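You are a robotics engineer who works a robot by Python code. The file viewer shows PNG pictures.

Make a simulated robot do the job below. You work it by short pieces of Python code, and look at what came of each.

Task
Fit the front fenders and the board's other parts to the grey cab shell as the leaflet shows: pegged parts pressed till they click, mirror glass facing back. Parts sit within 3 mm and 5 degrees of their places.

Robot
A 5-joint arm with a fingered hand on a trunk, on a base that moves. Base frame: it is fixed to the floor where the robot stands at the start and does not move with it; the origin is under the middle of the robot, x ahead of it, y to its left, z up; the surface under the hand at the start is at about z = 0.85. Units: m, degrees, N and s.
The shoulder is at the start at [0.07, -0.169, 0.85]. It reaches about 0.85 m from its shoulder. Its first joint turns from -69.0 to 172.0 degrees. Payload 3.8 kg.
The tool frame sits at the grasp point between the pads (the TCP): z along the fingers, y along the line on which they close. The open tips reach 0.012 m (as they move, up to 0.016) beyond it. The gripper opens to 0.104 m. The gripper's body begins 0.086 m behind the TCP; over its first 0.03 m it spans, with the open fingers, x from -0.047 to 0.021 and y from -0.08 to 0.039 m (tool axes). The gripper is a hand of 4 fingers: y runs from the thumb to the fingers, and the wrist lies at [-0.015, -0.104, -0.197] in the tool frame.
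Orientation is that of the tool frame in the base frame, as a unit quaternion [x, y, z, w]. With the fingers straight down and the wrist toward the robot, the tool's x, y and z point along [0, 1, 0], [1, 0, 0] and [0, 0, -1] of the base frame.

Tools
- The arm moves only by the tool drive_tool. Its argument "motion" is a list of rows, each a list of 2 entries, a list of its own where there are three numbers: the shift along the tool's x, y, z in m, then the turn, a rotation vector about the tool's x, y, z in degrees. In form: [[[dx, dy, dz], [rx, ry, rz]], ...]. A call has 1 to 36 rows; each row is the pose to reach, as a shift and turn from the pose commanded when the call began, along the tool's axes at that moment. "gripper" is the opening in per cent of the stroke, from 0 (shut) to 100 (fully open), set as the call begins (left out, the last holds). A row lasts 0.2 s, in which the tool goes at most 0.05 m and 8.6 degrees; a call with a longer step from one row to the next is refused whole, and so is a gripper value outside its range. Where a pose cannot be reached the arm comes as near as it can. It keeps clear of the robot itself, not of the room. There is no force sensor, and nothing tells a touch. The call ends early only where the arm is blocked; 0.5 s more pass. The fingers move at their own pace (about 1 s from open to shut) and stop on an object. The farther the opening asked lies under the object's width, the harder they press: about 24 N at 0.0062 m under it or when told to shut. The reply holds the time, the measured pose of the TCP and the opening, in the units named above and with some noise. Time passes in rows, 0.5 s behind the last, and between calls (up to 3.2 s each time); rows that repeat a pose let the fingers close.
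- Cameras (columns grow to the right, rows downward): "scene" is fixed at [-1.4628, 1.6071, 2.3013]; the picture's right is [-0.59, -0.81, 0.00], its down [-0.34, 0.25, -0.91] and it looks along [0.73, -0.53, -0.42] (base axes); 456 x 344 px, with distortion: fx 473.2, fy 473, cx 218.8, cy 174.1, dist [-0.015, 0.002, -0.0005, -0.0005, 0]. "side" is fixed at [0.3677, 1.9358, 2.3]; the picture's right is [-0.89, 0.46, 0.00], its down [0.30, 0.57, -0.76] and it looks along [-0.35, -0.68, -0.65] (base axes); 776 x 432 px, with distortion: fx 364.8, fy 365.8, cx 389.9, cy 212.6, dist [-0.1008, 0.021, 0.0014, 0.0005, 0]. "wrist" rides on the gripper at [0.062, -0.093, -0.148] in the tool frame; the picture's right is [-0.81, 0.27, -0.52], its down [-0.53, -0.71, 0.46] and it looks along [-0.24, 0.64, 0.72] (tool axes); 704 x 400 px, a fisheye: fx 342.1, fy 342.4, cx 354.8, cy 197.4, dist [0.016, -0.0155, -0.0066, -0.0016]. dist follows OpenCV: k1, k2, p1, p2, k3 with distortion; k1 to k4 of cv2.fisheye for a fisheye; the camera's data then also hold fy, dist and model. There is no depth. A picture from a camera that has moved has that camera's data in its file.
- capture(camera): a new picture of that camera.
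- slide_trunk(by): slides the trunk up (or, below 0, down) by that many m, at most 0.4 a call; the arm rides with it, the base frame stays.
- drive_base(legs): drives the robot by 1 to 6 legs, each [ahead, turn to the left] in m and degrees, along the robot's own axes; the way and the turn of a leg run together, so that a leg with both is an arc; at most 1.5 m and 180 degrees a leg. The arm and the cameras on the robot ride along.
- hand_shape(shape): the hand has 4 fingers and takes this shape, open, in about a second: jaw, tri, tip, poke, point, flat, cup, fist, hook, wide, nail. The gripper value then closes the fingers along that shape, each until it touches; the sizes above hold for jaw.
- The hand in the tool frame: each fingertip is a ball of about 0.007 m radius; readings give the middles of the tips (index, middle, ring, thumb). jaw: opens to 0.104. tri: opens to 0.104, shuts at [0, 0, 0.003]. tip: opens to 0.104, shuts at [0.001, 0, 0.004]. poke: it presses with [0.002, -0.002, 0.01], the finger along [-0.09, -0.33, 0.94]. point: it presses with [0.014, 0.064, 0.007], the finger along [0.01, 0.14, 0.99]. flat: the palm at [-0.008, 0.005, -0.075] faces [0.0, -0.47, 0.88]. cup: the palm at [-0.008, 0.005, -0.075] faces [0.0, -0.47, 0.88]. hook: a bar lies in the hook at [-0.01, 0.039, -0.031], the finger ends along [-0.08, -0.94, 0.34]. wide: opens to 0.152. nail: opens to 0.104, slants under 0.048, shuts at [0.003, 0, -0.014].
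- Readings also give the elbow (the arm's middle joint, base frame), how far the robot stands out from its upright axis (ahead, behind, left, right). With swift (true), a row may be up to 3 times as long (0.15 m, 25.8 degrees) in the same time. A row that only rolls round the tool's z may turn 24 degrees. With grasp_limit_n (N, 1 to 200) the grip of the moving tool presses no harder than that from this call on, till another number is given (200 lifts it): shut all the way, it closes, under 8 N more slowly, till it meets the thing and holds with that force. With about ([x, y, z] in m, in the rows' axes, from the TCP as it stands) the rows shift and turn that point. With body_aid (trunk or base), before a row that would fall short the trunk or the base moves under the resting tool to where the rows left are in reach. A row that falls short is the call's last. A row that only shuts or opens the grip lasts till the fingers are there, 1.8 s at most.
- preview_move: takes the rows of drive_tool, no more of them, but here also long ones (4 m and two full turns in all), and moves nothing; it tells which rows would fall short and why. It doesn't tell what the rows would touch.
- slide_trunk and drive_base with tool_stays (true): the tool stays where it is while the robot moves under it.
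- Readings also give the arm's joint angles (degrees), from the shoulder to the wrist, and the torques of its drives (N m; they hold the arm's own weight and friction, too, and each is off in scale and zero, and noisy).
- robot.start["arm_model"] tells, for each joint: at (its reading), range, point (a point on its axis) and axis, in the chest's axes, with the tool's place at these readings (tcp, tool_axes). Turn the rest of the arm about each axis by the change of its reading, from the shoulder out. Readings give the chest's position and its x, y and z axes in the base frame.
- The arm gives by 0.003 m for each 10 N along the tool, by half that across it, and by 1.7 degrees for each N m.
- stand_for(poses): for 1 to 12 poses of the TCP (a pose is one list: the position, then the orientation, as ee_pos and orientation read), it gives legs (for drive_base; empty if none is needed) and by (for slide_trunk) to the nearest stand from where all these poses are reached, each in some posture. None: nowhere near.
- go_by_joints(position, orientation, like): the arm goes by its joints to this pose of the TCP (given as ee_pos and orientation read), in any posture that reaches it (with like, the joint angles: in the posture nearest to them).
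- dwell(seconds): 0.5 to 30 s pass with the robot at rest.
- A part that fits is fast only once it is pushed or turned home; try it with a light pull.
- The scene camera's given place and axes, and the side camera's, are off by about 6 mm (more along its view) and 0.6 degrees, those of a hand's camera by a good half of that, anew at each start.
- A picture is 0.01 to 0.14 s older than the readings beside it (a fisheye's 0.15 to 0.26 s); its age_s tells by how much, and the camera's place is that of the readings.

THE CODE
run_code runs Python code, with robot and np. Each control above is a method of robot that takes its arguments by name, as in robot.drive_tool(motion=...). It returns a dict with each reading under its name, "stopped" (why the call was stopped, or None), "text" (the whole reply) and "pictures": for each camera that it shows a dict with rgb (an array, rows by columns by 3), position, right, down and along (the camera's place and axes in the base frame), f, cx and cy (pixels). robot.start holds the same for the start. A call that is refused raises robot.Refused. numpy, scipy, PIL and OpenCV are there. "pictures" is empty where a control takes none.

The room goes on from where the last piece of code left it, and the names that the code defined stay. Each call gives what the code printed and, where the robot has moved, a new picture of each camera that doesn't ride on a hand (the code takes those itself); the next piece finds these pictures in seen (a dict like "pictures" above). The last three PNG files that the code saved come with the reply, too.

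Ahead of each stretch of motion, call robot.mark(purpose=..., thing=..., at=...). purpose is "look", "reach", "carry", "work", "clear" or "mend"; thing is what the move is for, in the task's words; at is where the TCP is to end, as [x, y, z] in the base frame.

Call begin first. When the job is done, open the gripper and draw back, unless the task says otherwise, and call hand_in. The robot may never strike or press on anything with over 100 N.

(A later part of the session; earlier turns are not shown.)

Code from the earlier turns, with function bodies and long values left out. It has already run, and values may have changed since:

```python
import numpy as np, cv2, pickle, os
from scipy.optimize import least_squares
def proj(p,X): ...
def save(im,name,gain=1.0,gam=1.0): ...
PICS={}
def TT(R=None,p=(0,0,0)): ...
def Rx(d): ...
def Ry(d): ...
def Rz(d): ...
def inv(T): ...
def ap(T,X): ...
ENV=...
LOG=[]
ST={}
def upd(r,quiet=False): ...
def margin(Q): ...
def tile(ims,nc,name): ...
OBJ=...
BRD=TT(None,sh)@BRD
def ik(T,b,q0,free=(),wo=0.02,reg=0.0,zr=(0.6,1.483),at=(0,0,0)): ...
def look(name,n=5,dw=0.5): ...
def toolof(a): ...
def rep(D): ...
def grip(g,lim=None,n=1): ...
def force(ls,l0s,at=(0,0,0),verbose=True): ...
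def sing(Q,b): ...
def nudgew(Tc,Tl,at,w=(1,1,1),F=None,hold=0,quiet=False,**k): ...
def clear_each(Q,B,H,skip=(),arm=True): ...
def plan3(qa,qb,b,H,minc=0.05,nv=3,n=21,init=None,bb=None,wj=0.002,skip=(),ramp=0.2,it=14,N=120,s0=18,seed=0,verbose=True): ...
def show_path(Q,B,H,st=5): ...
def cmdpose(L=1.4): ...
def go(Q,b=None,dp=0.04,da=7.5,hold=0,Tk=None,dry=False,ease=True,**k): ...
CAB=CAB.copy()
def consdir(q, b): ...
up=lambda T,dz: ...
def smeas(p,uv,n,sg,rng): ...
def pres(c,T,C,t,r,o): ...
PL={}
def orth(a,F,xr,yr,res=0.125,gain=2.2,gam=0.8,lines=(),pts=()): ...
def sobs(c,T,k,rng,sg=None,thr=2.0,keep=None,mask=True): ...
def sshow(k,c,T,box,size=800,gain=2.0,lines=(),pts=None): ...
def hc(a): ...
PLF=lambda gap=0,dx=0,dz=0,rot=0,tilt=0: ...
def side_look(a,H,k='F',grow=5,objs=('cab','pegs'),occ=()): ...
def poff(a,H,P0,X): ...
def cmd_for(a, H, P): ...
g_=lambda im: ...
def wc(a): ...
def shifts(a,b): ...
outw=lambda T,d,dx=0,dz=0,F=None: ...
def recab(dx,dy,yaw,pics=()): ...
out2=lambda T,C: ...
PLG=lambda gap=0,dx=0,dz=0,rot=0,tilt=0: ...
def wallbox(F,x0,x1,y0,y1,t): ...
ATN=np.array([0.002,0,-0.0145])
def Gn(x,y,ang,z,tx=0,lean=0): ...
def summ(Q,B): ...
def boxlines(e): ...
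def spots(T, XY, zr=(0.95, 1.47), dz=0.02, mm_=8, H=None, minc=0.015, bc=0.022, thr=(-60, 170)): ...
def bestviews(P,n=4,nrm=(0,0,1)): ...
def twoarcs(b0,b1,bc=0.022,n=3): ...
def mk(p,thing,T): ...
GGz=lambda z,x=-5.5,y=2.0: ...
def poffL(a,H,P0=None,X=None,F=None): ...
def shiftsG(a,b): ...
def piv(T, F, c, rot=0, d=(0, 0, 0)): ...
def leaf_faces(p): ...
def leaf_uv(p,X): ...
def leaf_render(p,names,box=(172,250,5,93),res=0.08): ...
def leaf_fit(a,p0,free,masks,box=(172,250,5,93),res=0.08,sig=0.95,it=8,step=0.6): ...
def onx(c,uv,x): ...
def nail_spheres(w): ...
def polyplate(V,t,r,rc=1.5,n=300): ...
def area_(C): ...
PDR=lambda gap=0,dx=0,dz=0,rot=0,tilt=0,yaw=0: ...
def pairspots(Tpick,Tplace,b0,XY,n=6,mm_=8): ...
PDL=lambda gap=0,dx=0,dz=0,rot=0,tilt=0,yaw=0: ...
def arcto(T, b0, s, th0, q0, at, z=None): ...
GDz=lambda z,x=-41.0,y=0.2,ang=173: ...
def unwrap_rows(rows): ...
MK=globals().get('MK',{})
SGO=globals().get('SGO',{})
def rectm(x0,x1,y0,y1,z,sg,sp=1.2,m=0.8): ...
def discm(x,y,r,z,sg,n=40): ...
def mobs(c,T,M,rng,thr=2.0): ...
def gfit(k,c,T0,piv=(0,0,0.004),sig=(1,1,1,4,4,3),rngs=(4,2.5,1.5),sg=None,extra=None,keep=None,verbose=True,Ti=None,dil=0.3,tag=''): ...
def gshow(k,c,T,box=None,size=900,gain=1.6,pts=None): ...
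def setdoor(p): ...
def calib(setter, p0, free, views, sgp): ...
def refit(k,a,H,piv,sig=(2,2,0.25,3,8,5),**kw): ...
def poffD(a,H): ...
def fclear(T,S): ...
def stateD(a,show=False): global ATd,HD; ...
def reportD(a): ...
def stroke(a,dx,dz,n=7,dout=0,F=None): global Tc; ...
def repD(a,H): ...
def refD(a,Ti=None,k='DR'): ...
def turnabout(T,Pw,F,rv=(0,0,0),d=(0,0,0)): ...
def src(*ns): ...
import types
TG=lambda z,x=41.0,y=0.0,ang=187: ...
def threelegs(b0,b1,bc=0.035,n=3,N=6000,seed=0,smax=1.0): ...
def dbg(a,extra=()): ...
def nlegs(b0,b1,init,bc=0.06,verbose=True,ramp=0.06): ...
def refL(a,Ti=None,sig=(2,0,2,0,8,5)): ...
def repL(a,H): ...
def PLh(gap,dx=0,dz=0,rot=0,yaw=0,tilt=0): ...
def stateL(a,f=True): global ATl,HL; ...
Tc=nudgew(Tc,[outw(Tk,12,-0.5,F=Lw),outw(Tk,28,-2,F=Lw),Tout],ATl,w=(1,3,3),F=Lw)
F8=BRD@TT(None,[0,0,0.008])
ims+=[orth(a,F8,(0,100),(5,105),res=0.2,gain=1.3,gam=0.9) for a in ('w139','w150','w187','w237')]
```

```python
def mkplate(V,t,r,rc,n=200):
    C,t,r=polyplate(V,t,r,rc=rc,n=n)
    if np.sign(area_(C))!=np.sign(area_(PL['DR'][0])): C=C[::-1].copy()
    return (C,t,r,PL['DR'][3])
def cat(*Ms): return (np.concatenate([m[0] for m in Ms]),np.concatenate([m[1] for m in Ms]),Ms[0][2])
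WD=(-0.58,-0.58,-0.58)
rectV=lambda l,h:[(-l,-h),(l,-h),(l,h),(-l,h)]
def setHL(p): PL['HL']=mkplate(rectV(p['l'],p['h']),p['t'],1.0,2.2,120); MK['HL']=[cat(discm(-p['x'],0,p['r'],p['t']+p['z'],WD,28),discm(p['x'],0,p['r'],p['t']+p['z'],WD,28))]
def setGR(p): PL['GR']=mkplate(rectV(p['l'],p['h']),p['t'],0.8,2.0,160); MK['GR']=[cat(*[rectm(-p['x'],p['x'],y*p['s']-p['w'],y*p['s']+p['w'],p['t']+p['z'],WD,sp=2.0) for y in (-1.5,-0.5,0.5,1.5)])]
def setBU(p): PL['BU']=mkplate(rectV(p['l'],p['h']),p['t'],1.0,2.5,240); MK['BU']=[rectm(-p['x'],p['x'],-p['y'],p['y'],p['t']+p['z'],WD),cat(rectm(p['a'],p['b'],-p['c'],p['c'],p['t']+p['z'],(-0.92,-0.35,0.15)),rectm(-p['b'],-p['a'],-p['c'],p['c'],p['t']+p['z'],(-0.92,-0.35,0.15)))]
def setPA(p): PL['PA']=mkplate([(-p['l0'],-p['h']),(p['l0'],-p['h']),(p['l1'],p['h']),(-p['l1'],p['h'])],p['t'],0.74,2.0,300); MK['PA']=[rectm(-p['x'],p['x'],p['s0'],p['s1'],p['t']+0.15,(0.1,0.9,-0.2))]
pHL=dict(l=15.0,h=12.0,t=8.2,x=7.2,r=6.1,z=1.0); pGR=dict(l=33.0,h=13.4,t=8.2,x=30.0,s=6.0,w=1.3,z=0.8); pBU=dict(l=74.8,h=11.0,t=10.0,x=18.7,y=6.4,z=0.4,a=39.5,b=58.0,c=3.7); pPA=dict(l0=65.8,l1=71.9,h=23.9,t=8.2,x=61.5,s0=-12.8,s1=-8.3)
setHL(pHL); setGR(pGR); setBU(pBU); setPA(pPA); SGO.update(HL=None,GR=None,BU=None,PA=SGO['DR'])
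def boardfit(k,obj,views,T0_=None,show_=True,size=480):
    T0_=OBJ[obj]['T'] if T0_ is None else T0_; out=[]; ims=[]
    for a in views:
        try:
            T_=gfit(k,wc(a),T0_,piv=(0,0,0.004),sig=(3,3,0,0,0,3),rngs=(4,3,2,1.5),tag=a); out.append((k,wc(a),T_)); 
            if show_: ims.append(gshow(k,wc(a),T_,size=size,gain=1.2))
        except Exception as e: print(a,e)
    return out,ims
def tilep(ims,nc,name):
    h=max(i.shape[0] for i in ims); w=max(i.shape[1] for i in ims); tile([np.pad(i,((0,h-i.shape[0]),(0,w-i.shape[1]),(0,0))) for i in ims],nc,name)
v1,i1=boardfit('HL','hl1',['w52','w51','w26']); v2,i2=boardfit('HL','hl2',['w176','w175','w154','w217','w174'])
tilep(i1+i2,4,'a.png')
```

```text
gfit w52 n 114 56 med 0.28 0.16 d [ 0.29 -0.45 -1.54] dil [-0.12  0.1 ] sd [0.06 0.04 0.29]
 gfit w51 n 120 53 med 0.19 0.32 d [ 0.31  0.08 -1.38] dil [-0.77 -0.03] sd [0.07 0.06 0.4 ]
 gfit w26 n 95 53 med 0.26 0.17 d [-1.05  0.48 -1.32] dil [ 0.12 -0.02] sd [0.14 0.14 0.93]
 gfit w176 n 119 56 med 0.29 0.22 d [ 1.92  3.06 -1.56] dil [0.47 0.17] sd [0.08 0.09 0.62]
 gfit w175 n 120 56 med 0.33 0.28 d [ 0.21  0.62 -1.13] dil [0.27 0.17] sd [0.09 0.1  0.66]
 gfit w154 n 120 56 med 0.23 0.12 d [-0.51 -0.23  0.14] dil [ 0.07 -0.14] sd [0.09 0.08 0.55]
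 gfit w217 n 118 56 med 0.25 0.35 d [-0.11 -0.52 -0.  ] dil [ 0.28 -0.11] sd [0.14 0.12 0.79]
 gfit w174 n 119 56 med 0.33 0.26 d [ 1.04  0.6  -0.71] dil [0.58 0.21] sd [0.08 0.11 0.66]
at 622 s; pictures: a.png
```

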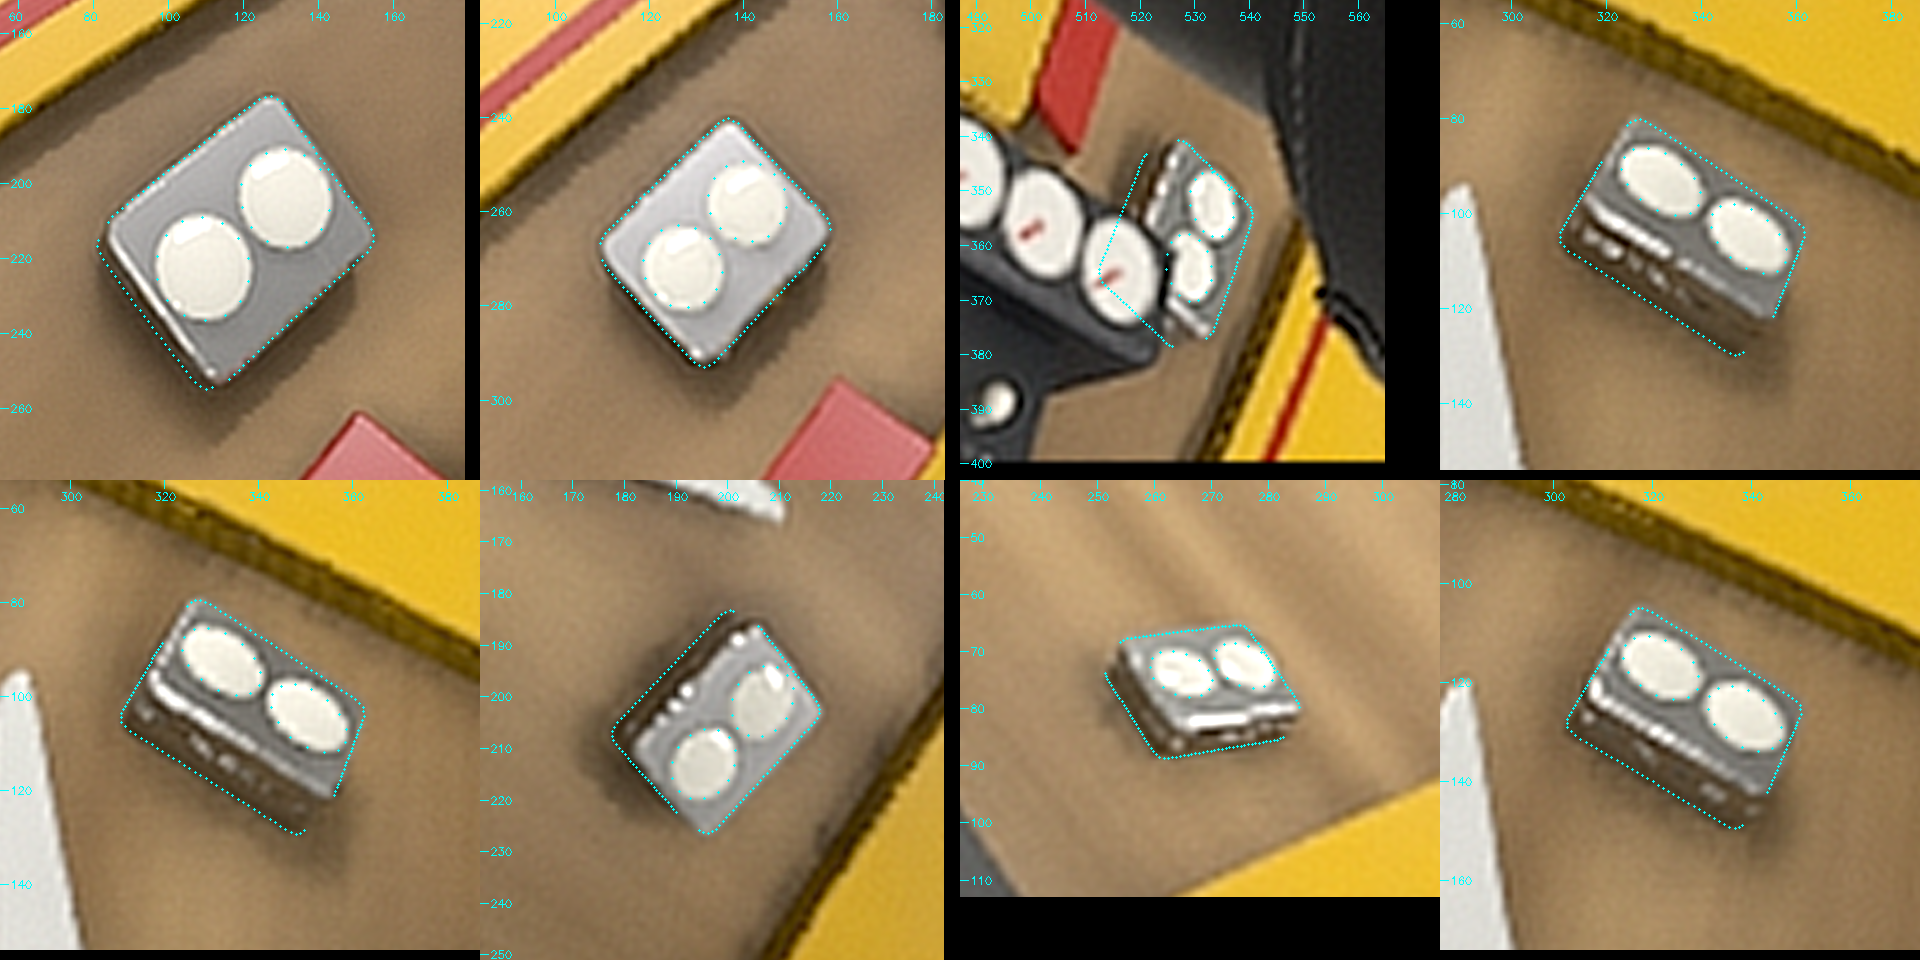

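```python
def calib2(setter,p0,free,views,sgp=1.0,zs=0.7):
    p=dict(p0); nv=len(views); V=np.zeros((nv,5))
    def Tv(T,v): return T@TT(Rz(v[3]),v[:3]/1000)
    for rng in (2.5,1.5,1.2):
        setter(p); obs=[]
        for (k,c,T),v in zip(views,V): obs.append((sobs(c,Tv(T,v),k,rng,SGO[k]),[mobs(c,Tv(T,v),M_,rng) for M_ in MK[k]]))
        P0=[[ (None if m is None else np.array([np.argmin(np.linalg.norm(M_[0]-P,axis=1)) for P in m['P']])) for m,M_ in zip(o[1],MK[views[0][0]])] for o in obs]
        def f(x):
            q=dict(p); q.update(zip(free,x[:len(free)])); setter(q); W=x[len(free):].reshape(nv,5); r=[(x[:len(free)]-[p0[k] for k in free])/sgp*0.5]
            for (k,c,T),v,(o,ms),ids in zip(views,W,obs,P0):
                Ti=Tv(T,v); C,t,rr,_=PL[k]; cam=ap(inv(Ti),c['position'])*1000
                r.append(presK(c,Ti,k,o,v[4])); 
                for m,M_,i_ in zip(ms,MK[k],ids):
                    if m is not None and len(i_): r.append(m['w']*(((proj(c,ap(Ti,M_[0][i_]/1000))-m['uv'])*m['n']).sum(1)))
                r.append([v[2]/zs*0.5,v[4]/0.15*0.5])
            return np.concatenate(r)
        s=least_squares(f,np.r_[[p[k] for k in free],V.ravel()],loss='soft_l1',f_scale=0.35,max_nfev=12,diff_step=None,x_scale=1.0); p.update(zip(free,s.x[:len(free)])); V=s.x[len(free):].reshape(nv,5)
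    setter(p); print({k:round(float(v),2) for k,v in p.items()},'med %.2f'%np.median(np.abs(s.fun)),V[:,2].round(1)); return p
def presK(c,T,k,o,dil):
    C,t,r,_=PL[k]; cam=ap(inv(T),c['position'])
    return pres(c,T,C,t,r,o)+o['w']*dil if False else _pres(c,T,C,t,r,o,dil)
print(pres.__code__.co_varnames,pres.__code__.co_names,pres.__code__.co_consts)
try:
    p_=calib(setHL,pHL,['l','h','t','x','r','z'],v1[:2]+v2,1.0); print(p_ if not isinstance(p_,tuple) else p_[0])
except Exception as e:
    import traceback; traceback.print_exc()
```

```text
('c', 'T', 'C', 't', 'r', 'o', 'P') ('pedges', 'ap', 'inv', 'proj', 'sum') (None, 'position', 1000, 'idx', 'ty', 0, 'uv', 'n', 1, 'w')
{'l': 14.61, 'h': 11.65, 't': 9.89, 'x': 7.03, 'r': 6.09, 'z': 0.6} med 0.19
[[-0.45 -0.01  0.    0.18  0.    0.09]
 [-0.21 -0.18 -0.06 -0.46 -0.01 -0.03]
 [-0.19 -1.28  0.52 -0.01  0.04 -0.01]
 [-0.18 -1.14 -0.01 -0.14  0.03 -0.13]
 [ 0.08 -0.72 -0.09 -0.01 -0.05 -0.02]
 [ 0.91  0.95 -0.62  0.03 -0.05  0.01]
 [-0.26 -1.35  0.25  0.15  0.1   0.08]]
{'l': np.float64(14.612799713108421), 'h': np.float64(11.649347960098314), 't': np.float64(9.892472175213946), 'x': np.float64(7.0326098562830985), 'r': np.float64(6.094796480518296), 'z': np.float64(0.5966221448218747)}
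at 622 s; pictures: none, as the robot has not moved
```

```python
pHL=dict(l=14.65,h=11.7,t=9.9,x=7.03,r=6.09,z=0.6); setHL(pHL)
def cal(setter,p,free,v):
    r=calib(setter,p,free,v,1.0); r=r[0] if isinstance(r,tuple) else r; r={k:float(x) for k,x in r.items()}; setter(r); return r
v3,i3=boardfit('GR','grille',['w139','w126','w187','w237','w142','w224'],T0_=OBJ['grille']['T']@TT(None,[0.0015,0.0005,0]),show_=False)
pGR=cal(setGR,pGR,['l','h','t','x','s','w','z'],v3[:5])
v4,i4=boardfit('BU','bumper',['w73','w24','w72','w173','w217','w23','w25'],show_=False)
pBU=cal(setBU,pBU,['l','h','t','x','y','z','a','b','c'],v4)
v5,i5=boardfit('PA','panel',['w11','w97','w98','w89','w217','w52'],show_=False)
pPA=cal(setPA,pPA,['l0','l1','h','t','x','s0','s1'],v5[:4])
v3,i3=boardfit('GR','grille',['w139','w126','w187','w237'],T0_=OBJ['grille']['T']@TT(None,[0.0015,0.0005,0]))
v4,i4=boardfit('BU','bumper',['w24','w217']); v5,i5=boardfit('PA','panel',['w11','w97'])
tilep(i3+i4+i5,4,'a.png')
```

```text
gfit w139 n 160 248 med 0.36 0.11 d [-0.05 -0.08  0.21] dil [0.63 0.06] sd [0.14 0.03 0.09]
 gfit w126 n 160 248 med 0.25 0.11 d [-0.4  -0.31  0.19] dil [0.75 0.09] sd [0.13 0.03 0.09]
 gfit w187 n 56 42 med 0.07 0.09 d [-0.31  1.41  0.02] dil [-0.45 -0.21] sd [0.11 0.08 0.22]
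 gfit w237 n 74 113 med 0.08 0.07 d [-0.47  1.3   0.15] dil [ 0.75 -0.01] sd [0.12 0.09 0.26]
 gfit w142 n 159 248 med 0.38 0.13 d [-0.2  -0.33  0.12] dil [0.61 0.05] sd [0.14 0.03 0.1 ]
w224 OpenCV(4.12.0) /io/opencv/modules/imgproc/src/imgwarp.cpp:1703: error: (-215:Assertion failed) !_map1.empty() in function 'remap'

{'l': 34.52, 'h': 14.15, 't': 7.6, 'x': 30.36, 's': 6.05, 'w': 1.32, 'z': 1.26} med 0.14
[[-0.74 -0.06 -0.03  0.04  0.01  0.01]
 [-0.78 -0.04 -0.19  0.07  0.04  0.05]
 [ 1.66  0.54  1.17 -0.03 -0.05 -0.03]
 [-0.58  0.08 -0.08 -0.02 -0.   -0.04]
 [-0.8  -0.07 -0.16  0.04  0.01  0.06]]
 gfit w73 n 169 126 med 0.13 0.10 d [ 0.61 -0.5  -0.15] dil [ 0.64 -0.37 -0.2 ] sd [0.05 0.03 0.05]
 gfit w24 n 239 176 med 0.20 0.16 d [-0.98  0.21 -0.06] dil [ 0.12 -0.29 -0.06] sd [0.06 0.03 0.04]
 gfit w72 n 200 162 med 0.24 0.11 d [ 0.32 -1.04 -0.37] dil [ 0.1  -0.3  -0.06] sd [0.08 0.03 0.05]
 gfit w173 n 240 176 med 0.24 0.37 d [-1.42  0.93 -0.33] dil [-0.53 -0.17 -0.  ] sd [0.12 0.05 0.06]
 gfit w217 n 240 176 med 0.24 0.51 d [-1.43  0.98 -0.2 ] dil [ 0.23 -0.16  0.11] sd [0.08 0.05 0.07]
 gfit w23 n 240 176 med 0.21 0.17 d [-0.63 -0.17  0.08] dil [ 0.1  -0.23 -0.03] sd [0.09 0.03 0.05]
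 gfit w25 n 240 176 med 0.17 0.18 d [-1.55 -1.46 -0.  ] dil [ 0.02 -0.14  0.03] sd [0.08 0.04 0.05]
{'l': 75.24, 'h': 11.0, 't': 10.15, 'x': 18.36, 'y': 6.25, 'z': 0.74, 'a': 39.2, 'b': 57.6, 'c': 3.66} med 0.18
[[-0.32  0.06 -0.02  0.45 -0.06 -0.08]
 [-0.12  0.07  0.    0.01 -0.01 -0.01]
 [-0.27  0.04 -0.01  0.01 -0.02 -0.16]
 [-0.02 -0.02 -0.   -0.5   0.01 -0.01]
 [ 0.18 -0.06  0.01  0.12  0.03 -0.02]
 [ 0.    0.04 -0.   -0.01 -0.   -0.08]
 [-0.07  0.05  0.01 -0.02  0.04  0.02]]
 gfit w11 n 166 171 med 0.38 0.26 d [1.08 0.21 0.38] dil [-0.27  0.08] sd [0.18 0.06 0.12]
 gfit w97 n 299 212 med 0.29 0.29 d [-0.07 -0.19  0.02] dil [-0.4  -0.05] sd [0.1  0.05 0.08]
 gfit w98 n 298 212 med 0.24 0.29 d [ 0.04 -0.17 -0.04] dil [-0.34 -0.02] sd [0.1  0.06 0.09]
 gfit w89 n 251 212 med 0.24 0.29 d [ 0.46 -0.24 -0.2 ] dil [-0.48  0.  ] sd [0.14 0.06 0.1 ]
 gfit w217 n 150 211 med 0.22 0.04 d [-0.25 -1.43 -0.1 ] dil [-0.07  0.4 ] sd [0.19 0.13 0.18]
w52 OpenCV(4.12.0) /io/opencv/modules/imgproc/src/imgwarp.cpp:1703: error: (-215:Assertion failed) !_map1.empty() in function 'remap'

{'l0': 66.12, 'l1': 72.46, 'h': 24.13, 't': 5.96, 'x': 62.58, 's0': -13.74, 's1': -9.18} med 0.10
[[ 0.75  1.75 -0.38 -0.43  0.08 -0.02]
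 [ 1.09 -1.64  0.01  0.52 -0.03  0.05]
 [ 0.98 -1.75  0.05  0.51 -0.01  0.06]
 [ 0.54 -1.93  0.12  0.44 -0.01 -0.02]]
 gfit w139 n 159 248 med 0.23 0.13 d [-0.87 -0.14  0.17] dil [0.1  0.02] sd [0.13 0.03 0.09]
 gfit w126 n 160 248 med 0.22 0.12 d [-1.34 -0.36 -0.  ] dil [0.16 0.05] sd [0.13 0.03 0.09]
 gfit w187 n 55 51 med 0.06 0.12 d [ 1.42  1.34 -0.3 ] dil [ 0.02 -0.24] sd [0.09 0.08 0.21]
 gfit w237 n 73 110 med 0.10 0.08 d [-1.03  1.34  0.12] dil [-0.09 -0.02] sd [0.11 0.09 0.26]
 gfit w24 n 239 176 med 0.22 0.08 d [-1.13  0.28 -0.05] dil [ 0.02 -0.03 -0.02] sd [0.05 0.03 0.04]
 gfit w217 n 240 176 med 0.20 0.34 d [-1.16  0.89 -0.19] dil [0.14 0.04 0.11] sd [0.07 0.05 0.07]
 gfit w11 n 205 172 med 0.17 0.08 d [1.75 1.96 0.  ] dil [-0.47  0.1 ] sd [0.14 0.04 0.07]
 gfit w97 n 300 214 med 0.13 0.07 d [ 1.04 -1.89  0.03] dil [ 0.53 -0.05] sd [0.07 0.04 0.06]
at 622 s; pictures: a.png
```

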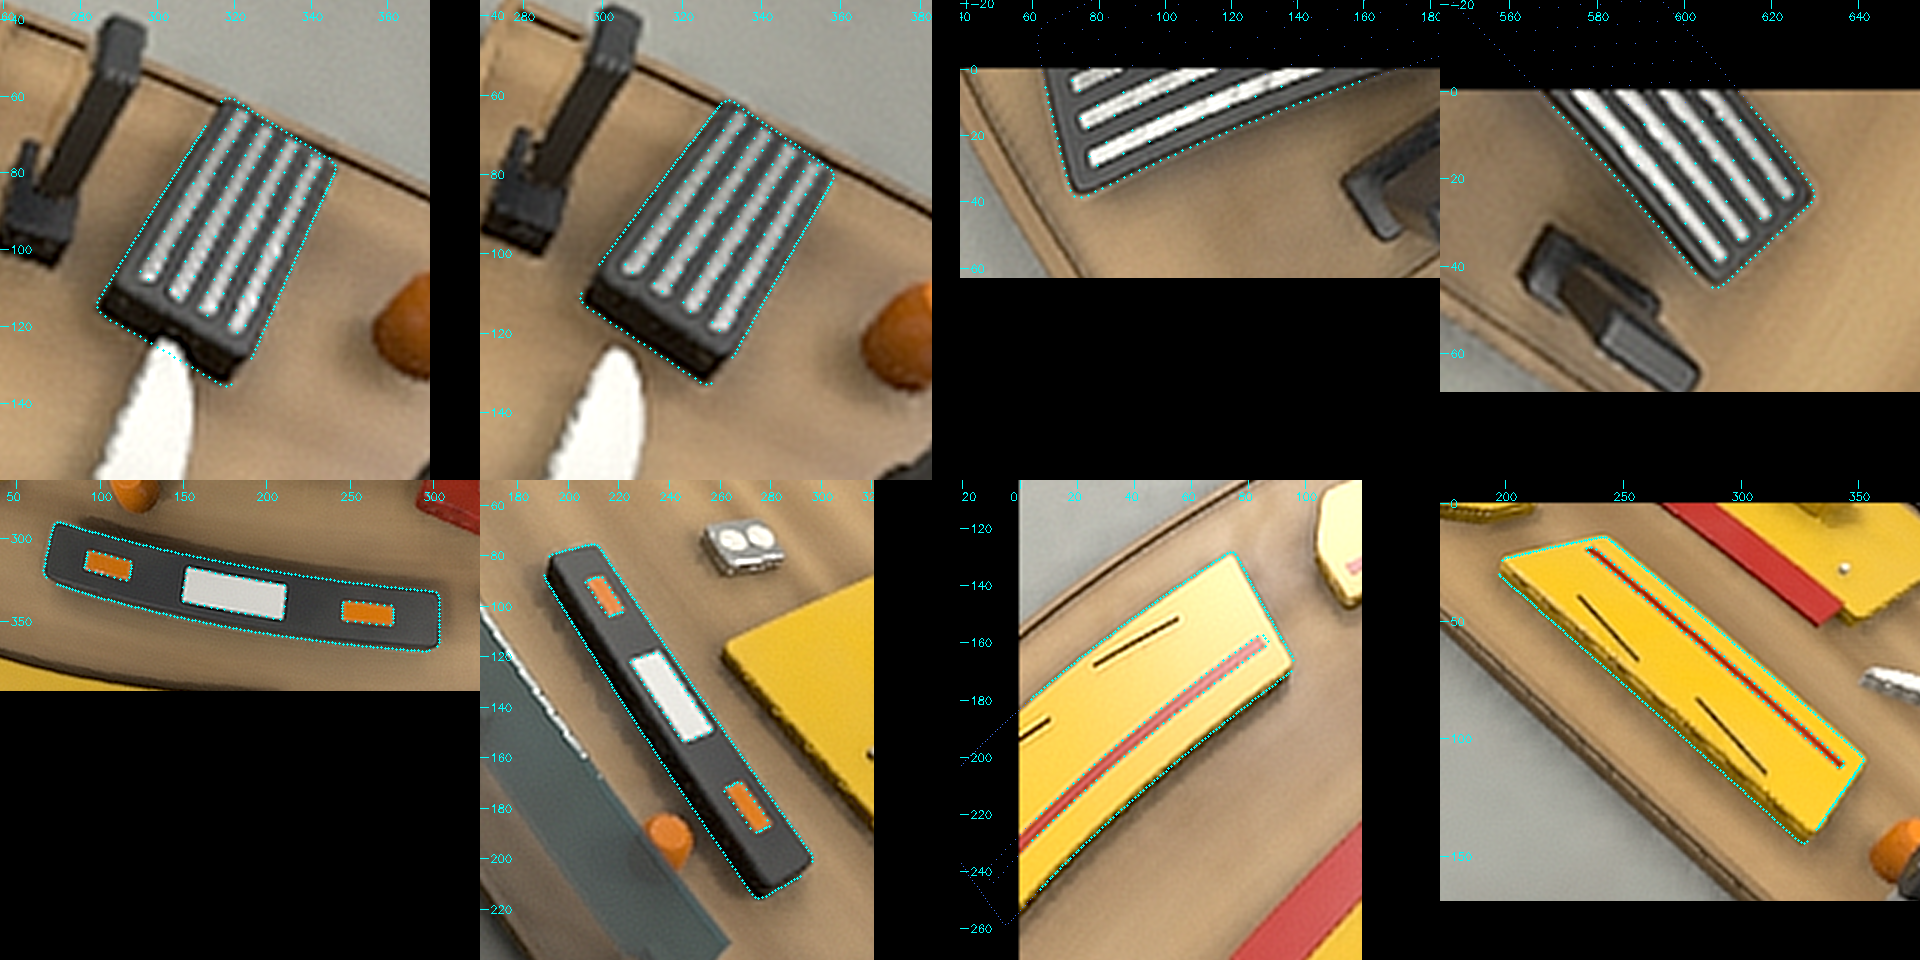

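```python
pPA=dict(l0=65.8,l1=71.9,h=23.9,t=8.2,x=61.5,s0=-12.8,s1=-8.3); setPA(pPA)
pGR.update(l=34.0,h=14.0,t=8.0,x=30.1,z=0.9); setGR(pGR)
FRREL=TT(np.array([[0,0,-1],[-1,0,0],[0,1,0.]]),[-0.0699,0,0]); Fr=CAB@FRREL; print(Fr.round(3))
TH1=OBJ['hl1']['T']@TT(Rz(-1.4),[0.0003,-0.0002,0]); TH2=OBJ['hl2']['T']@TT(Rz(-0.5),[0,-0.0003,0]); TGR=OBJ['grille']['T']@TT(None,[0.0010,0.0012,0])
def PF(x,y,gap=0,rot=0,yaw=0,tilt=0): return Fr@TT(Rx(tilt)@Ry(yaw)@Rz(rot),[x/1000,y/1000,gap/1000])
G0=Gn(0,0,180,8.3)
gx,gy=np.meshgrid(np.arange(-0.06,0.3,0.03),np.arange(-0.45,0.65,0.04)); XY=np.c_[gx.ravel(),gy.ravel()]
SP={}
for nm,T_ in dict(h1a=TH1@G0,h1b=TH1@TT(Rz(180))@G0,h2a=TH2@G0,h2b=TH2@TT(Rz(180))@G0,gra=TGR@G0,grb=TGR@TT(Rz(180))@G0,fL=PF(-56,-17.3,3)@G0,fC=PF(0,-17.3,3)@G0,fR=PF(56,-17.3,3)@G0).items():
    R_=spots(T_,XY,mm_=12,zr=(1.0,1.465),bc=0.035); SP[nm]=R_; print(nm,'tool y',T_[:3,1].round(2),len(R_), (R_[:,5:9].min(0).round(2),R_[:,5:9].max(0).round(2)) if len(R_) else '')
def amap(names):
    for j in range(gx.shape[0]-1,-1,-1):
        print('%5.2f'%gy[j,0],' | '.join(''.join('#' if (SP[n][:,9]==j*gx.shape[1]+i).any() else '.' for i in range(gx.shape[1])) for n in names))
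print('      '+'   '.join('%-12s'%n for n in SP)); amap(list(SP))
```

```text
[[ 0.076  0.    -0.997  0.66 ]
 [-0.997  0.    -0.076 -0.279]
 [ 0.     1.     0.     0.975]
 [ 0.     0.     0.     1.   ]]
h1a tool y [0.98 0.21 0.  ] 3073 (array([-0.06, -0.45, -3.69,  1.  ]), array([  0.24,   0.63, 128.41,   1.46]))
h1b tool y [-0.98 -0.21  0.  ] 0 
h2a tool y [ 0.09 -1.    0.  ] 240 (array([ 0.09, -0.05, 28.27,  1.  ]), array([ 0.18,  0.63, 79.23,  1.4 ]))
h2b tool y [-0.09  1.    0.  ] 348 (array([ 0.12, -0.33, 39.95,  1.  ]), array([  0.21,   0.27, 125.11,   1.26]))
gra tool y [ 0.01 -1.    0.  ] 940 (array([-0.06, -0.33,  1.71,  1.  ]), array([ 0.21,  0.63, 80.58,  1.46]))
grb tool y [-0.01  1.    0.  ] 1860 (array([-0.06, -0.45,  8.03,  1.  ]), array([  0.24,   0.43, 157.28,   1.46]))
fL tool y [-0.  0. -1.] 2756 (array([ -0.06,  -0.45, -17.76,   1.  ]), array([  0.21,   0.51, 122.36,   1.46]))
fC tool y [-0.  0. -1.] 2719 (array([ -0.06,  -0.45, -18.52,   1.  ]), array([  0.21,   0.43, 120.73,   1.46]))
fR tool y [-0.  0. -1.] 2702 (array([ -0.06,  -0.45, -18.06,   1.  ]), array([  0.21,   0.39, 122.49,   1.46]))
      h1a            h1b            h2a            h2b            gra            grb            fL             fC             fR          
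 0.63 #########... | ............ | ........#... | ............ | .....####... | ............ | ............ | ............ | ............
 0.59 ########.... | ............ | .......#.... | ............ | ....####.... | ............ | ............ | ............ | ............
 0.55 ########.... | ............ | ......##.... | ............ | ...#####.... | ............ | ............ | ............ | ............
 0.51 ########.... | ............ | ......##.... | ............ | ..######.... | ............ | .......#.... | ............ | ............
 0.47 ########.... | ............ | ......##.... | ............ | ..######.... | ............ | ....####.... | ............ | ............
 0.43 ########.... | ............ | .....###.... | ............ | .#######.... | .......#.... | ..######.... | .....###.... | ............
 0.39 ########.... | ............ | .....###.... | ............ | ########.... | ......##.... | ########.... | ...#####.... | ......##....
 0.35 ########.... | ............ | .....###.... | ............ | ########.... | .....###.... | ########.... | .#######.... | ....####....
 0.31 #########... | ............ | .....####... | ............ | ########.... | ....#####... | #########... | #########... | ..#######...
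 0.27 #########... | ............ | .....####... | .......##... | ########.... | ...######... | #########... | #########... | #########...
 0.23 #########... | ............ | .....####... | .......##... | #########... | ..#######... | #########... | #########... | #########...
 0.19 #########... | ............ | .....####... | .......##... | #########... | ..#######... | #########... | #########... | #########...
 0.15 #########... | ............ | .....####... | ......###... | #########... | .########... | #########... | #########... | #########...
 0.11 #########... | ............ | .....####... | ......###... | #########... | .########... | #########... | #########... | #########...
 0.07 #########... | ............ | .....####... | ......####.. | ##########.. | .########... | ##########.. | ##########.. | ##########..
 0.03 #########... | ............ | ......###... | ......####.. | ##########.. | ##########.. | ##########.. | ##########.. | ##########..
-0.01 #########... | ............ | .......##... | ......####.. | ##########.. | ##########.. | ##########.. | ##########.. | ##########..
-0.05 #########... | ............ | .......##... | ......####.. | #########... | ##########.. | ########.... | ##########.. | ##########..
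-0.09 #########... | ............ | ............ | .......###.. | .########... | ##########.. | #####....... | #########... | ##########..
-0.13 #########... | ............ | ............ | .......###.. | .########... | ##########.. | #####....... | #######..... | ##########..
-0.17 ##########.. | ............ | ............ | .......###.. | ...#######.. | ###########. | ####........ | #####....... | ########....
-0.21 ##########.. | ............ | ............ | ........##.. | ....######.. | ###########. | ####........ | ####........ | ######......
-0.25 .#########.. | ............ | ............ | ........##.. | .....#####.. | .##########. | ####........ | ####........ | #####.......
-0.29 ...#######.. | ............ | ............ | .........#.. | .......###.. | .##########. | #####....... | ####........ | ####........
-0.33 ....######.. | ............ | ............ | .........#.. | .........#.. | ..########.. | #####....... | ####........ | ####........
-0.37 .....#####.. | ............ | ............ | ............ | ............ | ...########. | ######...... | #####....... | ####........
-0.41 .......###.. | ............ | ............ | ............ | ............ | ...########. | #######..... | ######...... | #####.......
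-0.45 .........##. | ............ | ............ | ............ | ............ | ....#######. | ########.... | #######..... | ######......
at 622 s; pictures: none, as the robot has not moved
```

```python
TGT=dict(h1a=TH1@G0,h2a=TH2@G0,gra=TGR@G0,grb=TGR@TT(Rz(180))@G0,fL=PF(-56,-17.3,3)@G0,fC=PF(0,-17.3,3)@G0,fR=PF(56,-17.3,3)@G0)
def listspot(T_,xy,F=None,st=4,mm_=10):
    R_=spots(T_,np.array([xy]),mm_=mm_,zr=(1.0,1.465),bc=0.025)
    for r_ in R_[::st]:
        cd=consdir(r_[:5],r_[5:9]); print('   ',r_[:5].round(0),r_[7:9].round(2),'m',margin(r_[None,:5]).round(0),'cons',((np.eye(4) if F is None else F)[:3,:3].T@cd[0]).round(2),'sing',sing(r_[None,:5],r_[5:9]).round(3))
    return R_
for n,T_ in TGT.items(): print(n); listspot(T_,ST['b'][:2],F=Fr if n[0]=='f' else None,st=3)
```

```text
h1a
    [-20.  33.  90. -45.  58.] [51.73  1.44] m [46.] cons [0.28 0.91 0.3 ] sing [0.057]
    [-36.  48. 100. -48.  83.] [60.51  1.4 ] m [30.] cons [ 0.11 -0.99 -0.06] sing [0.049]
    [  0.  11.  99. -64.  19.] [27.46  1.36] m [34.] cons [0.74 0.41 0.53] sing [0.065]
    [-53.  69. 112. -52. 111.] [62.98  1.34] m [13.] cons [ 0.59 -0.76  0.28] sing [0.028]
    [  5.   8. 110. -79.  13.] [23.86  1.28] m [31.] cons [0.78 0.32 0.54] sing [0.066]
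    [ 11.   7. 117. -91.  11.] [22.43  1.22] m [24.] cons [-0.8  -0.28 -0.53] sing [0.066]
h2a
    [ 33.  43.  23. -77. 108.] [53.35  1.36] m [11.] cons [-0.67  0.66 -0.35] sing [0.027]
    [ 30.  42.  45. -94. 105.] [48.04  1.3 ] m [21.] cons [-0.91  0.37 -0.19] sing [0.041]
    [  31.   43.   56. -104.  102.] [45.9   1.24] m [11.] cons [-0.92  0.35 -0.19] sing [0.049]
gra
    [  3.  32.  59. -82. 117.] [35.53  1.46] m [33.] cons [-0.99 -0.07  0.1 ] sing [0.053]
    [  3.  34.  74. -94. 114.] [31.27  1.4 ] m [21.] cons [-1.   -0.02  0.06] sing [0.06]
    [   5.   35.   85. -105.  110.] [28.    1.34] m [10.] cons [-1.    0.05  0.02] sing [0.063]
grb
    [-55. 116.  77.  52.  58.] [22.4   1.18] m [11.] cons [-0.8  -0.55 -0.24] sing [0.074]
    [-50. 124.  79.  55.  63.] [17.17  1.12] m [16.] cons [-0.81 -0.54 -0.24] sing [0.072]
    [-44. 129.  79.  60.  68.] [14.03  1.06] m [18.] cons [-0.81 -0.54 -0.25] sing [0.072]
    [-38. 133.  78.  66.  72.] [12.4  1. ] m [14.] cons [-0.79 -0.55 -0.27] sing [0.071]
fL
    [ -29.   51.   61.   16. -121.] [17.55  1.46] m [37.] cons [-0.58  0.67 -0.47] sing [0.038]
    [ -34.   61.   77.    6. -115.] [11.84  1.4 ] m [32.] cons [-0.72  0.56 -0.42] sing [0.044]
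    [ -36.   71.   88.   -0. -107.] [6.57 1.34] m [30.] cons [-0.84  0.44 -0.33] sing [0.045]
    [-37.  83.  97.  -5. -99.] [1.4  1.28] m [29.] cons [-0.02  0.63 -0.77] sing [0.04]
    [-37.  96. 103.  -6. -89.] [-3.63  1.22] m [29.] cons [ 0.96 -0.2   0.21] sing [0.046]
    [-34. 108. 106.  -6. -80.] [-8.25  1.16] m [32.] cons [-1.    0.   -0.07] sing [0.049]
    [-31. 119. 107.  -2. -71.] [-12.1   1.1] m [28.] cons [-0.98 -0.19  0.09] sing [0.05]
    [-27. 127. 106.   3. -63.] [-14.95   1.04] m [20.] cons [-0.9  -0.37  0.23] sing [0.05]
fC
    [ -26.   52.   36.   34. -118.] [23.72  1.46] m [24.] cons [-0.16  0.86 -0.49] sing [0.03]
    [ -33.   62.   61.   19. -112.] [14.68  1.4 ] m [33.] cons [-0.49  0.74 -0.46] sing [0.04]
    [ -36.   72.   75.   12. -105.] [8.21 1.34] m [30.] cons [-0.49  0.75 -0.45] sing [0.043]
    [-37.  84.  85.   7. -98.] [2.39 1.28] m [29.] cons [ 0.21  0.89 -0.4 ] sing [0.045]
    [-37.  95.  91.   5. -89.] [-2.91  1.22] m [29.] cons [ 0.91  0.39 -0.1 ] sing [0.049]
    [-35. 106.  94.   6. -81.] [-7.56  1.16] m [31.] cons [ 0.94  0.32 -0.11] sing [0.049]
    [-32. 115.  96.   8. -74.] [-11.35   1.1 ] m [32.] cons [-0.9  -0.4   0.19] sing [0.049]
    [-28. 124.  95.  13. -67.] [-14.16   1.04] m [23.] cons [-0.81 -0.51  0.29] sing [0.049]
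fR
    [ -29.   59.   31.   42. -111.] [23.51  1.4 ] m [19.] cons [ 0.03  0.89 -0.46] sing [0.036]
    [ -35.   71.   57.   26. -104.] [12.42  1.34] m [31.] cons [-0.21  0.86 -0.47] sing [0.045]
    [160. 124.  39. -89.  77.] [45.8  1.3] m [10.] cons [ 0.73  0.64 -0.24] sing [0.048]
    [-37.  86.  72.  19. -95.] [3.36 1.26] m [29.] cons [ 0.26  0.88 -0.4 ] sing [0.05]
    [158. 121.  48. -98.  81.] [48.47  1.24] m [12.] cons [ 0.7   0.66 -0.26] sing [0.055]
    [-37.  96.  78.  17. -88.] [-2.15  1.2 ] m [29.] cons [ 0.65  0.7  -0.29] sing [0.05]
    [ 155.  118.   55. -105.   86.] [49.71  1.18] m [10.] cons [ 0.63  0.72 -0.31] sing [0.06]
    [-34. 109.  82.  18. -78.] [-7.99  1.12] m [32.] cons [ 0.75  0.6  -0.27] sing [0.049]
    [-32. 117.  82.  22. -72.] [-11.18   1.06] m [30.] cons [-0.72 -0.62  0.33] sing [0.048]
    [-29. 124.  80.  27. -66.] [-13.34   1.  ] m [23.] cons [-0.63 -0.67  0.38] sing [0.048]
at 622 s; pictures: none, as the robot has not moved
```

```python
b0=ST['b'].copy(); qa=ST['q'].copy()
q1,b1,d,a=ik(TH1@G0,b0,[0,11,99,-64,19],free=[3],at=ATN)[:4]; print(q1.round(1),b1.round(3),d,a)
Hn=nail_spheres(0.05)
Q=plan3(qa,q1,b0,Hn,minc=0.05,nv=2,n=25); show_path(Q,np.tile(b0,(len(Q),1)),Hn,st=5)
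print(clear_each(q1[None],b1[None],nail_spheres(0.031),skip=('board','p_hl1','bench')))
for k in ('p_m1','p_m2','p_bc1','p_bc2','p_horn','p_roof','wind'): print(k,(inv(BRD)@inv(ENV[k][0]))[:3,3].round(4),ENV[k][1])
```

```text
[ -1.4  12.9  94.5 -58.1  21.8] [ 0.152  0.273 29.716  1.393] 3.160237699859688e-12 1.1846651155413964e-11
plan cost 0.71 len 0.47 (direct 0.46) minclear 0.021 mid 0.054 margin 17 self 0.063
[[  1.     45.     71.    -97.    -73.      0.684  -0.167   1.009   0.021]
 [  2.     43.     79.    -98.    -59.      0.7    -0.118   1.014   0.062]
 [  2.     41.     86.    -97.    -47.      0.71   -0.067   1.007   0.055]
 [  1.     37.     91.    -93.    -35.      0.716  -0.012   0.992   0.062]
 [ -0.     33.     96.    -87.    -23.      0.718   0.045   0.974   0.081]
 [ -1.     29.     98.    -81.    -12.      0.717   0.105   0.955   0.082]
 [ -2.     24.     99.    -73.     -1.      0.713   0.165   0.937   0.071]
 [ -2.     18.     98.    -66.     10.      0.707   0.224   0.92    0.059]
 [ -1.     13.     95.    -58.     22.      0.701   0.282   0.904   0.046]]
len 0.47 {'board': 0.0539, 'c_floor': 0.0442, 'c_front': 0.0475, 'c_sideL': 0.0419, 'c_fpL': 0.0448, 'c_brkL': 0.0205, 'p_panel': 0.06, 'p_hl1': 0.049, 'p_roof': 0.0457, 'p_horn': 0.0584, 'p_m1': 0.0544, 'a_F2': 0.0353, 'a_F2a': 0.0355, 'a_F2b': 0.0587, 'a_doorL': 0.0319} self 0.063 margin 17
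(array([-0.0055]), array([[0.7007, 0.2818, 0.8502]]))
p_m1 [0.058 0.02  0.024] [0.015 0.011 0.024]
p_m2 [0.238 0.018 0.024] [0.015 0.011 0.024]
p_bc1 [0.053 0.102 0.011] [0.0075 0.0075 0.011 ]
p_bc2 [0.367 0.242 0.011] [0.0075 0.0075 0.011 ]
p_horn [0.107 0.402 0.012] [0.022 0.022 0.012]
p_roof [0.2123 0.2602 0.0037] [0.0828 0.0777 0.0045]
wind [0.397 0.22  0.03 ] [0.008 0.066 0.03 ]
at 622 s; pictures: none, as the robot has not moved
```

```python
mk('reach','headlight',TH1@G0)
Tc=go(Q,b0,Tk=Tc,gripper=31); look('w238')
T_=gfit('HL',wc('w238'),TH1,piv=(0,0,0.005),sig=(3,3,0,0,0,3),rngs=(5,3,2,1.5),tag='w238'); TH1n=T_
print(ap(inv(T_)@toolof('w238'),ATN)*1000, rep(inv(T_)@toolof('w238')@inv(G0))[1], ST['r']['fingertips'])
tilep([gshow('HL',wc('w238'),T_,size=600),cv2.resize(PICS['w238']['rgb'],None,fx=1.5,fy=1.5).astype(np.uint8)],2,'a.png')
```

```text
rows 18 t 626.2 None q [ -1.2  12.9  94.3 -58.   21.9] w 0.0318 tq [7.12 3.7  7.86 0.72 0.05] err [-0.36 -0.69  0.24] []
 gfit w238 n 92 47 med 0.15 0.15 d [-0.42  0.46 -0.07] dil [0.05 0.17] sd [0.08 0.06 0.45]
[ 0.0414  0.1367 61.0318] [-0.   -0.   -0.04] [[0.0017, 0.0241, -0.013], [-0.0097, -0.0039, -0.0462], [-0.025, -0.0071, -0.0551], [0.0018, -0.0238, -0.0153]]
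at 627 s; pictures: scene, side
```

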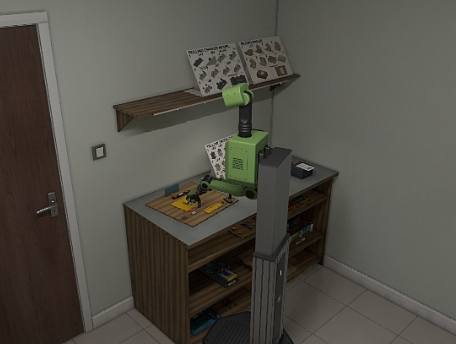

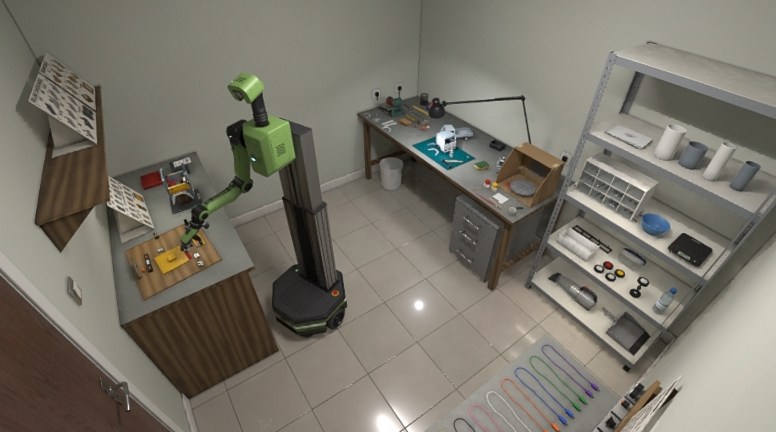

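```python
base_=LOG[-2:]
upd(robot.slide_trunk(by=-0.053),True); look('w239'); Tc=cmdpose(); ST['bb']=ST['b'].copy(); f=force(LOG[-2:],base_,ATN)
T_=gfit('HL',wc('w239'),TH1n,piv=(0,0,0.005),sig=(3,3,0,0,0,3),rngs=(4,3,2,1.5),tag='w239')
print(ap(inv(T_)@toolof('w239'),ATN)*1000, rep(inv(T_)@toolof('w239')@inv(G0))[1], ST['r']['fingertips'])
tilep([gshow('HL',wc('w239'),T_,size=600),cv2.resize(PICS['w238']['rgb'],None,fx=1.4,fy=1.4).astype(np.uint8)],2,'a.png')
```

```text
t 628.4 hand pushes (cab axes) [ 1.1  0.4 -2.4] res [ 0.3  -0.09 -0.06 -0.05 -0.01]
 gfit w239 n 59 35 med 0.20 0.14 d [-0.83 -1.33 -0.09] dil [0.05 0.27] sd [0.07 0.12 0.8 ]
[-0.0092  1.0237 10.2629] [-0.19 -0.07  0.09] [[0.0019, 0.0237, -0.0139], [-0.0097, -0.0039, -0.0462], [-0.025, -0.0071, -0.0551], [0.0018, -0.0238, -0.0153]]
at 628 s; pictures: scene, side, a.png
```

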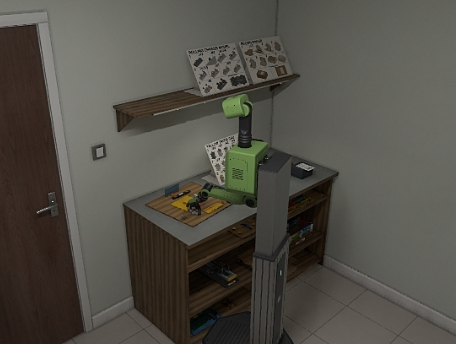

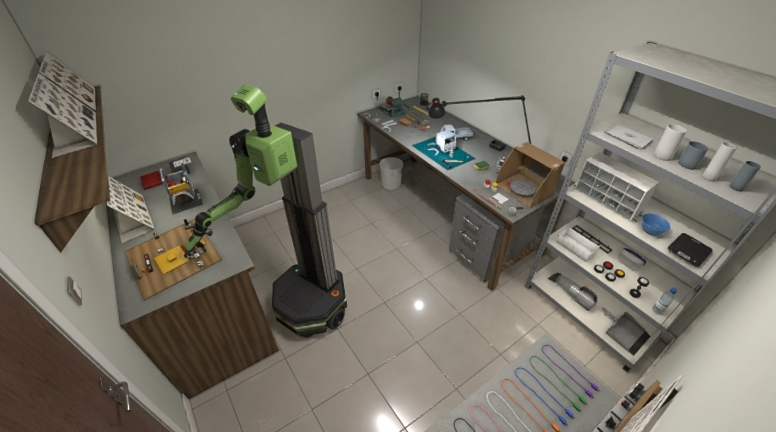

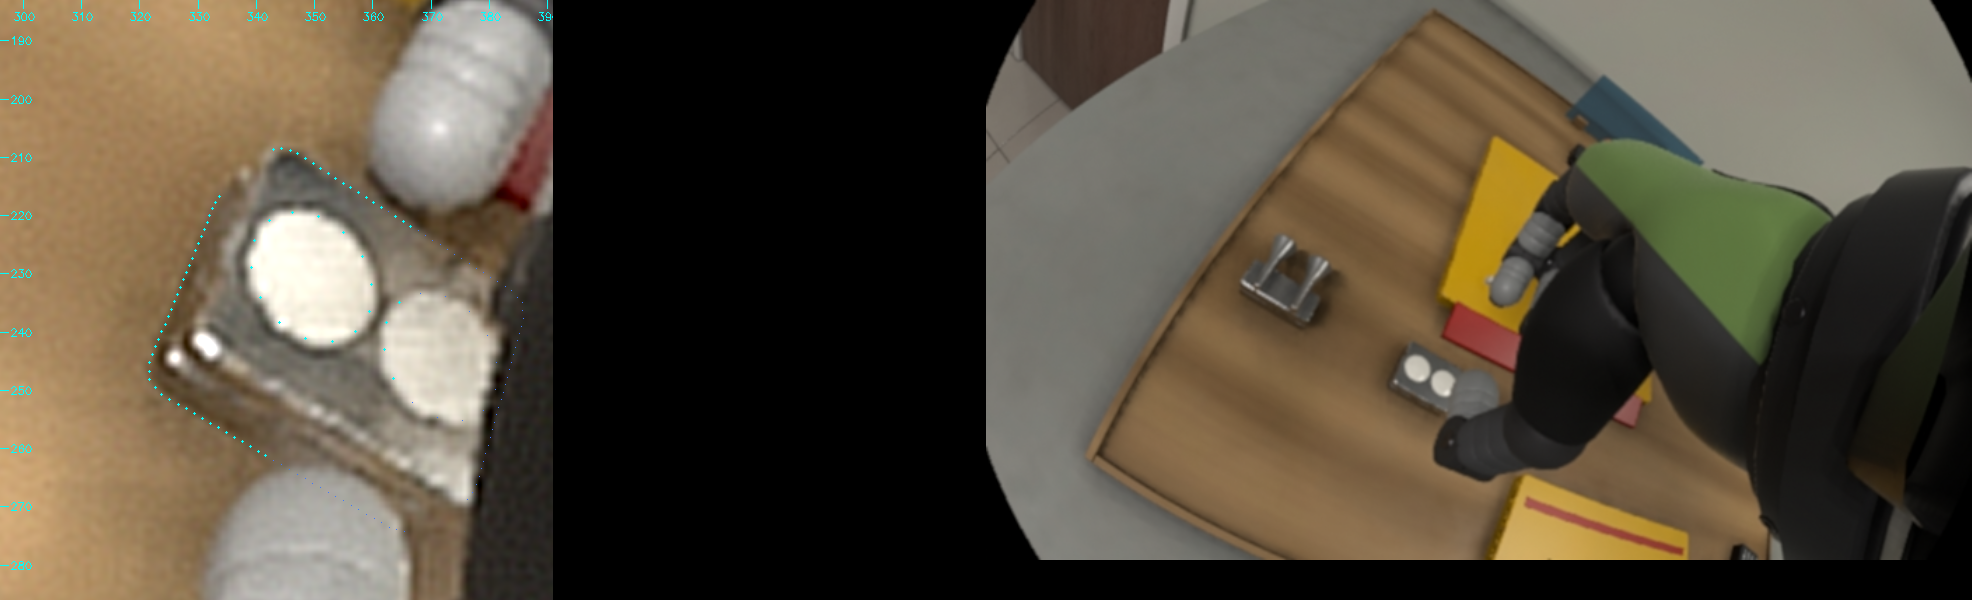

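```python
for l in LOG[-5:]: print(l['t'],l['ee_pos'],l['chest position'],l['joint torques'])
Tc=nudgew(Tc,[up(Tc,-1.0)],ATN,quiet=True)
grip(0,15); look('w240'); f=force(LOG[-2:],base_,ATN)
T_=gfit('HL',wc('w240'),T_,piv=(0,0,0.005),sig=(3,3,0,0,0,3),rngs=(4,3,2,1.5),tag='w240')
print(ap(inv(T_)@toolof('w240'),ATN)*1000, rep(inv(T_)@toolof('w240')@inv(G0))[1], ST['r']['fingertips'],ST['r']['gripper_width'])
HH0=inv(toolof('w240'))@T_; print(HH0.round(4))
save(gshow('HL',wc('w240'),T_,size=700),'a.png')
```

```text
622.2 [0.6818, -0.1669, 1.0102] [0.1525, 0.273, 1.4462] [6.06, 12.87, -0.53, 5.17, -0.03, -0.13, 0.02]
626.2 [0.7001, 0.2813, 0.9033] [0.1523, 0.2729, 1.4462] [7.12, 3.7, -0.37, 7.86, -0.03, 0.72, 0.05]
626.7 [0.6999, 0.2812, 0.9031] [0.1523, 0.273, 1.4462] [6.13, 4.15, -0.71, 8.23, -0.06, 0.85, 0.05]
627.9 [0.7011, 0.2806, 0.8524] [0.1508, 0.2722, 1.3936] [6.78, 3.67, -0.47, 7.21, -0.01, 0.74, 0.05]
628.4 [0.7011, 0.2806, 0.8524] [0.1508, 0.2722, 1.3936] [6.39, 3.67, -0.33, 7.41, 0.02, 0.68, 0.02]
grip t 630.3 w 0.018 tips [0.0031, 0.0159, -0.0136] [0.0023, -0.0178, -0.0152] None
t 630.8 hand pushes (cab axes) [-0.3  0.  -3.1] res [ 0.45 -0.11 -0.09 -0.07 -0.01]
 gfit w240 n 43 33 med 0.15 0.11 d [ 0.62  1.71 -1.32] dil [-0.03  0.31] sd [0.08 0.11 0.68]
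[-0.8634 -0.6329  9.3346] [-0.29  0.03  1.44] [[0.0031, 0.0159, -0.0136], [-0.0083, -0.0042, -0.0555], [-0.0249, -0.0058, -0.0642], [0.0023, -0.0178, -0.0152]] 0.0181
[[ 0.9997  0.0251 -0.0007  0.0029]
 [ 0.0251 -0.9997  0.005  -0.0007]
 [-0.0005 -0.005  -1.     -0.0052]
 [ 0.      0.      0.      1.    ]]
at 631 s; pictures: scene, side, a.png
```

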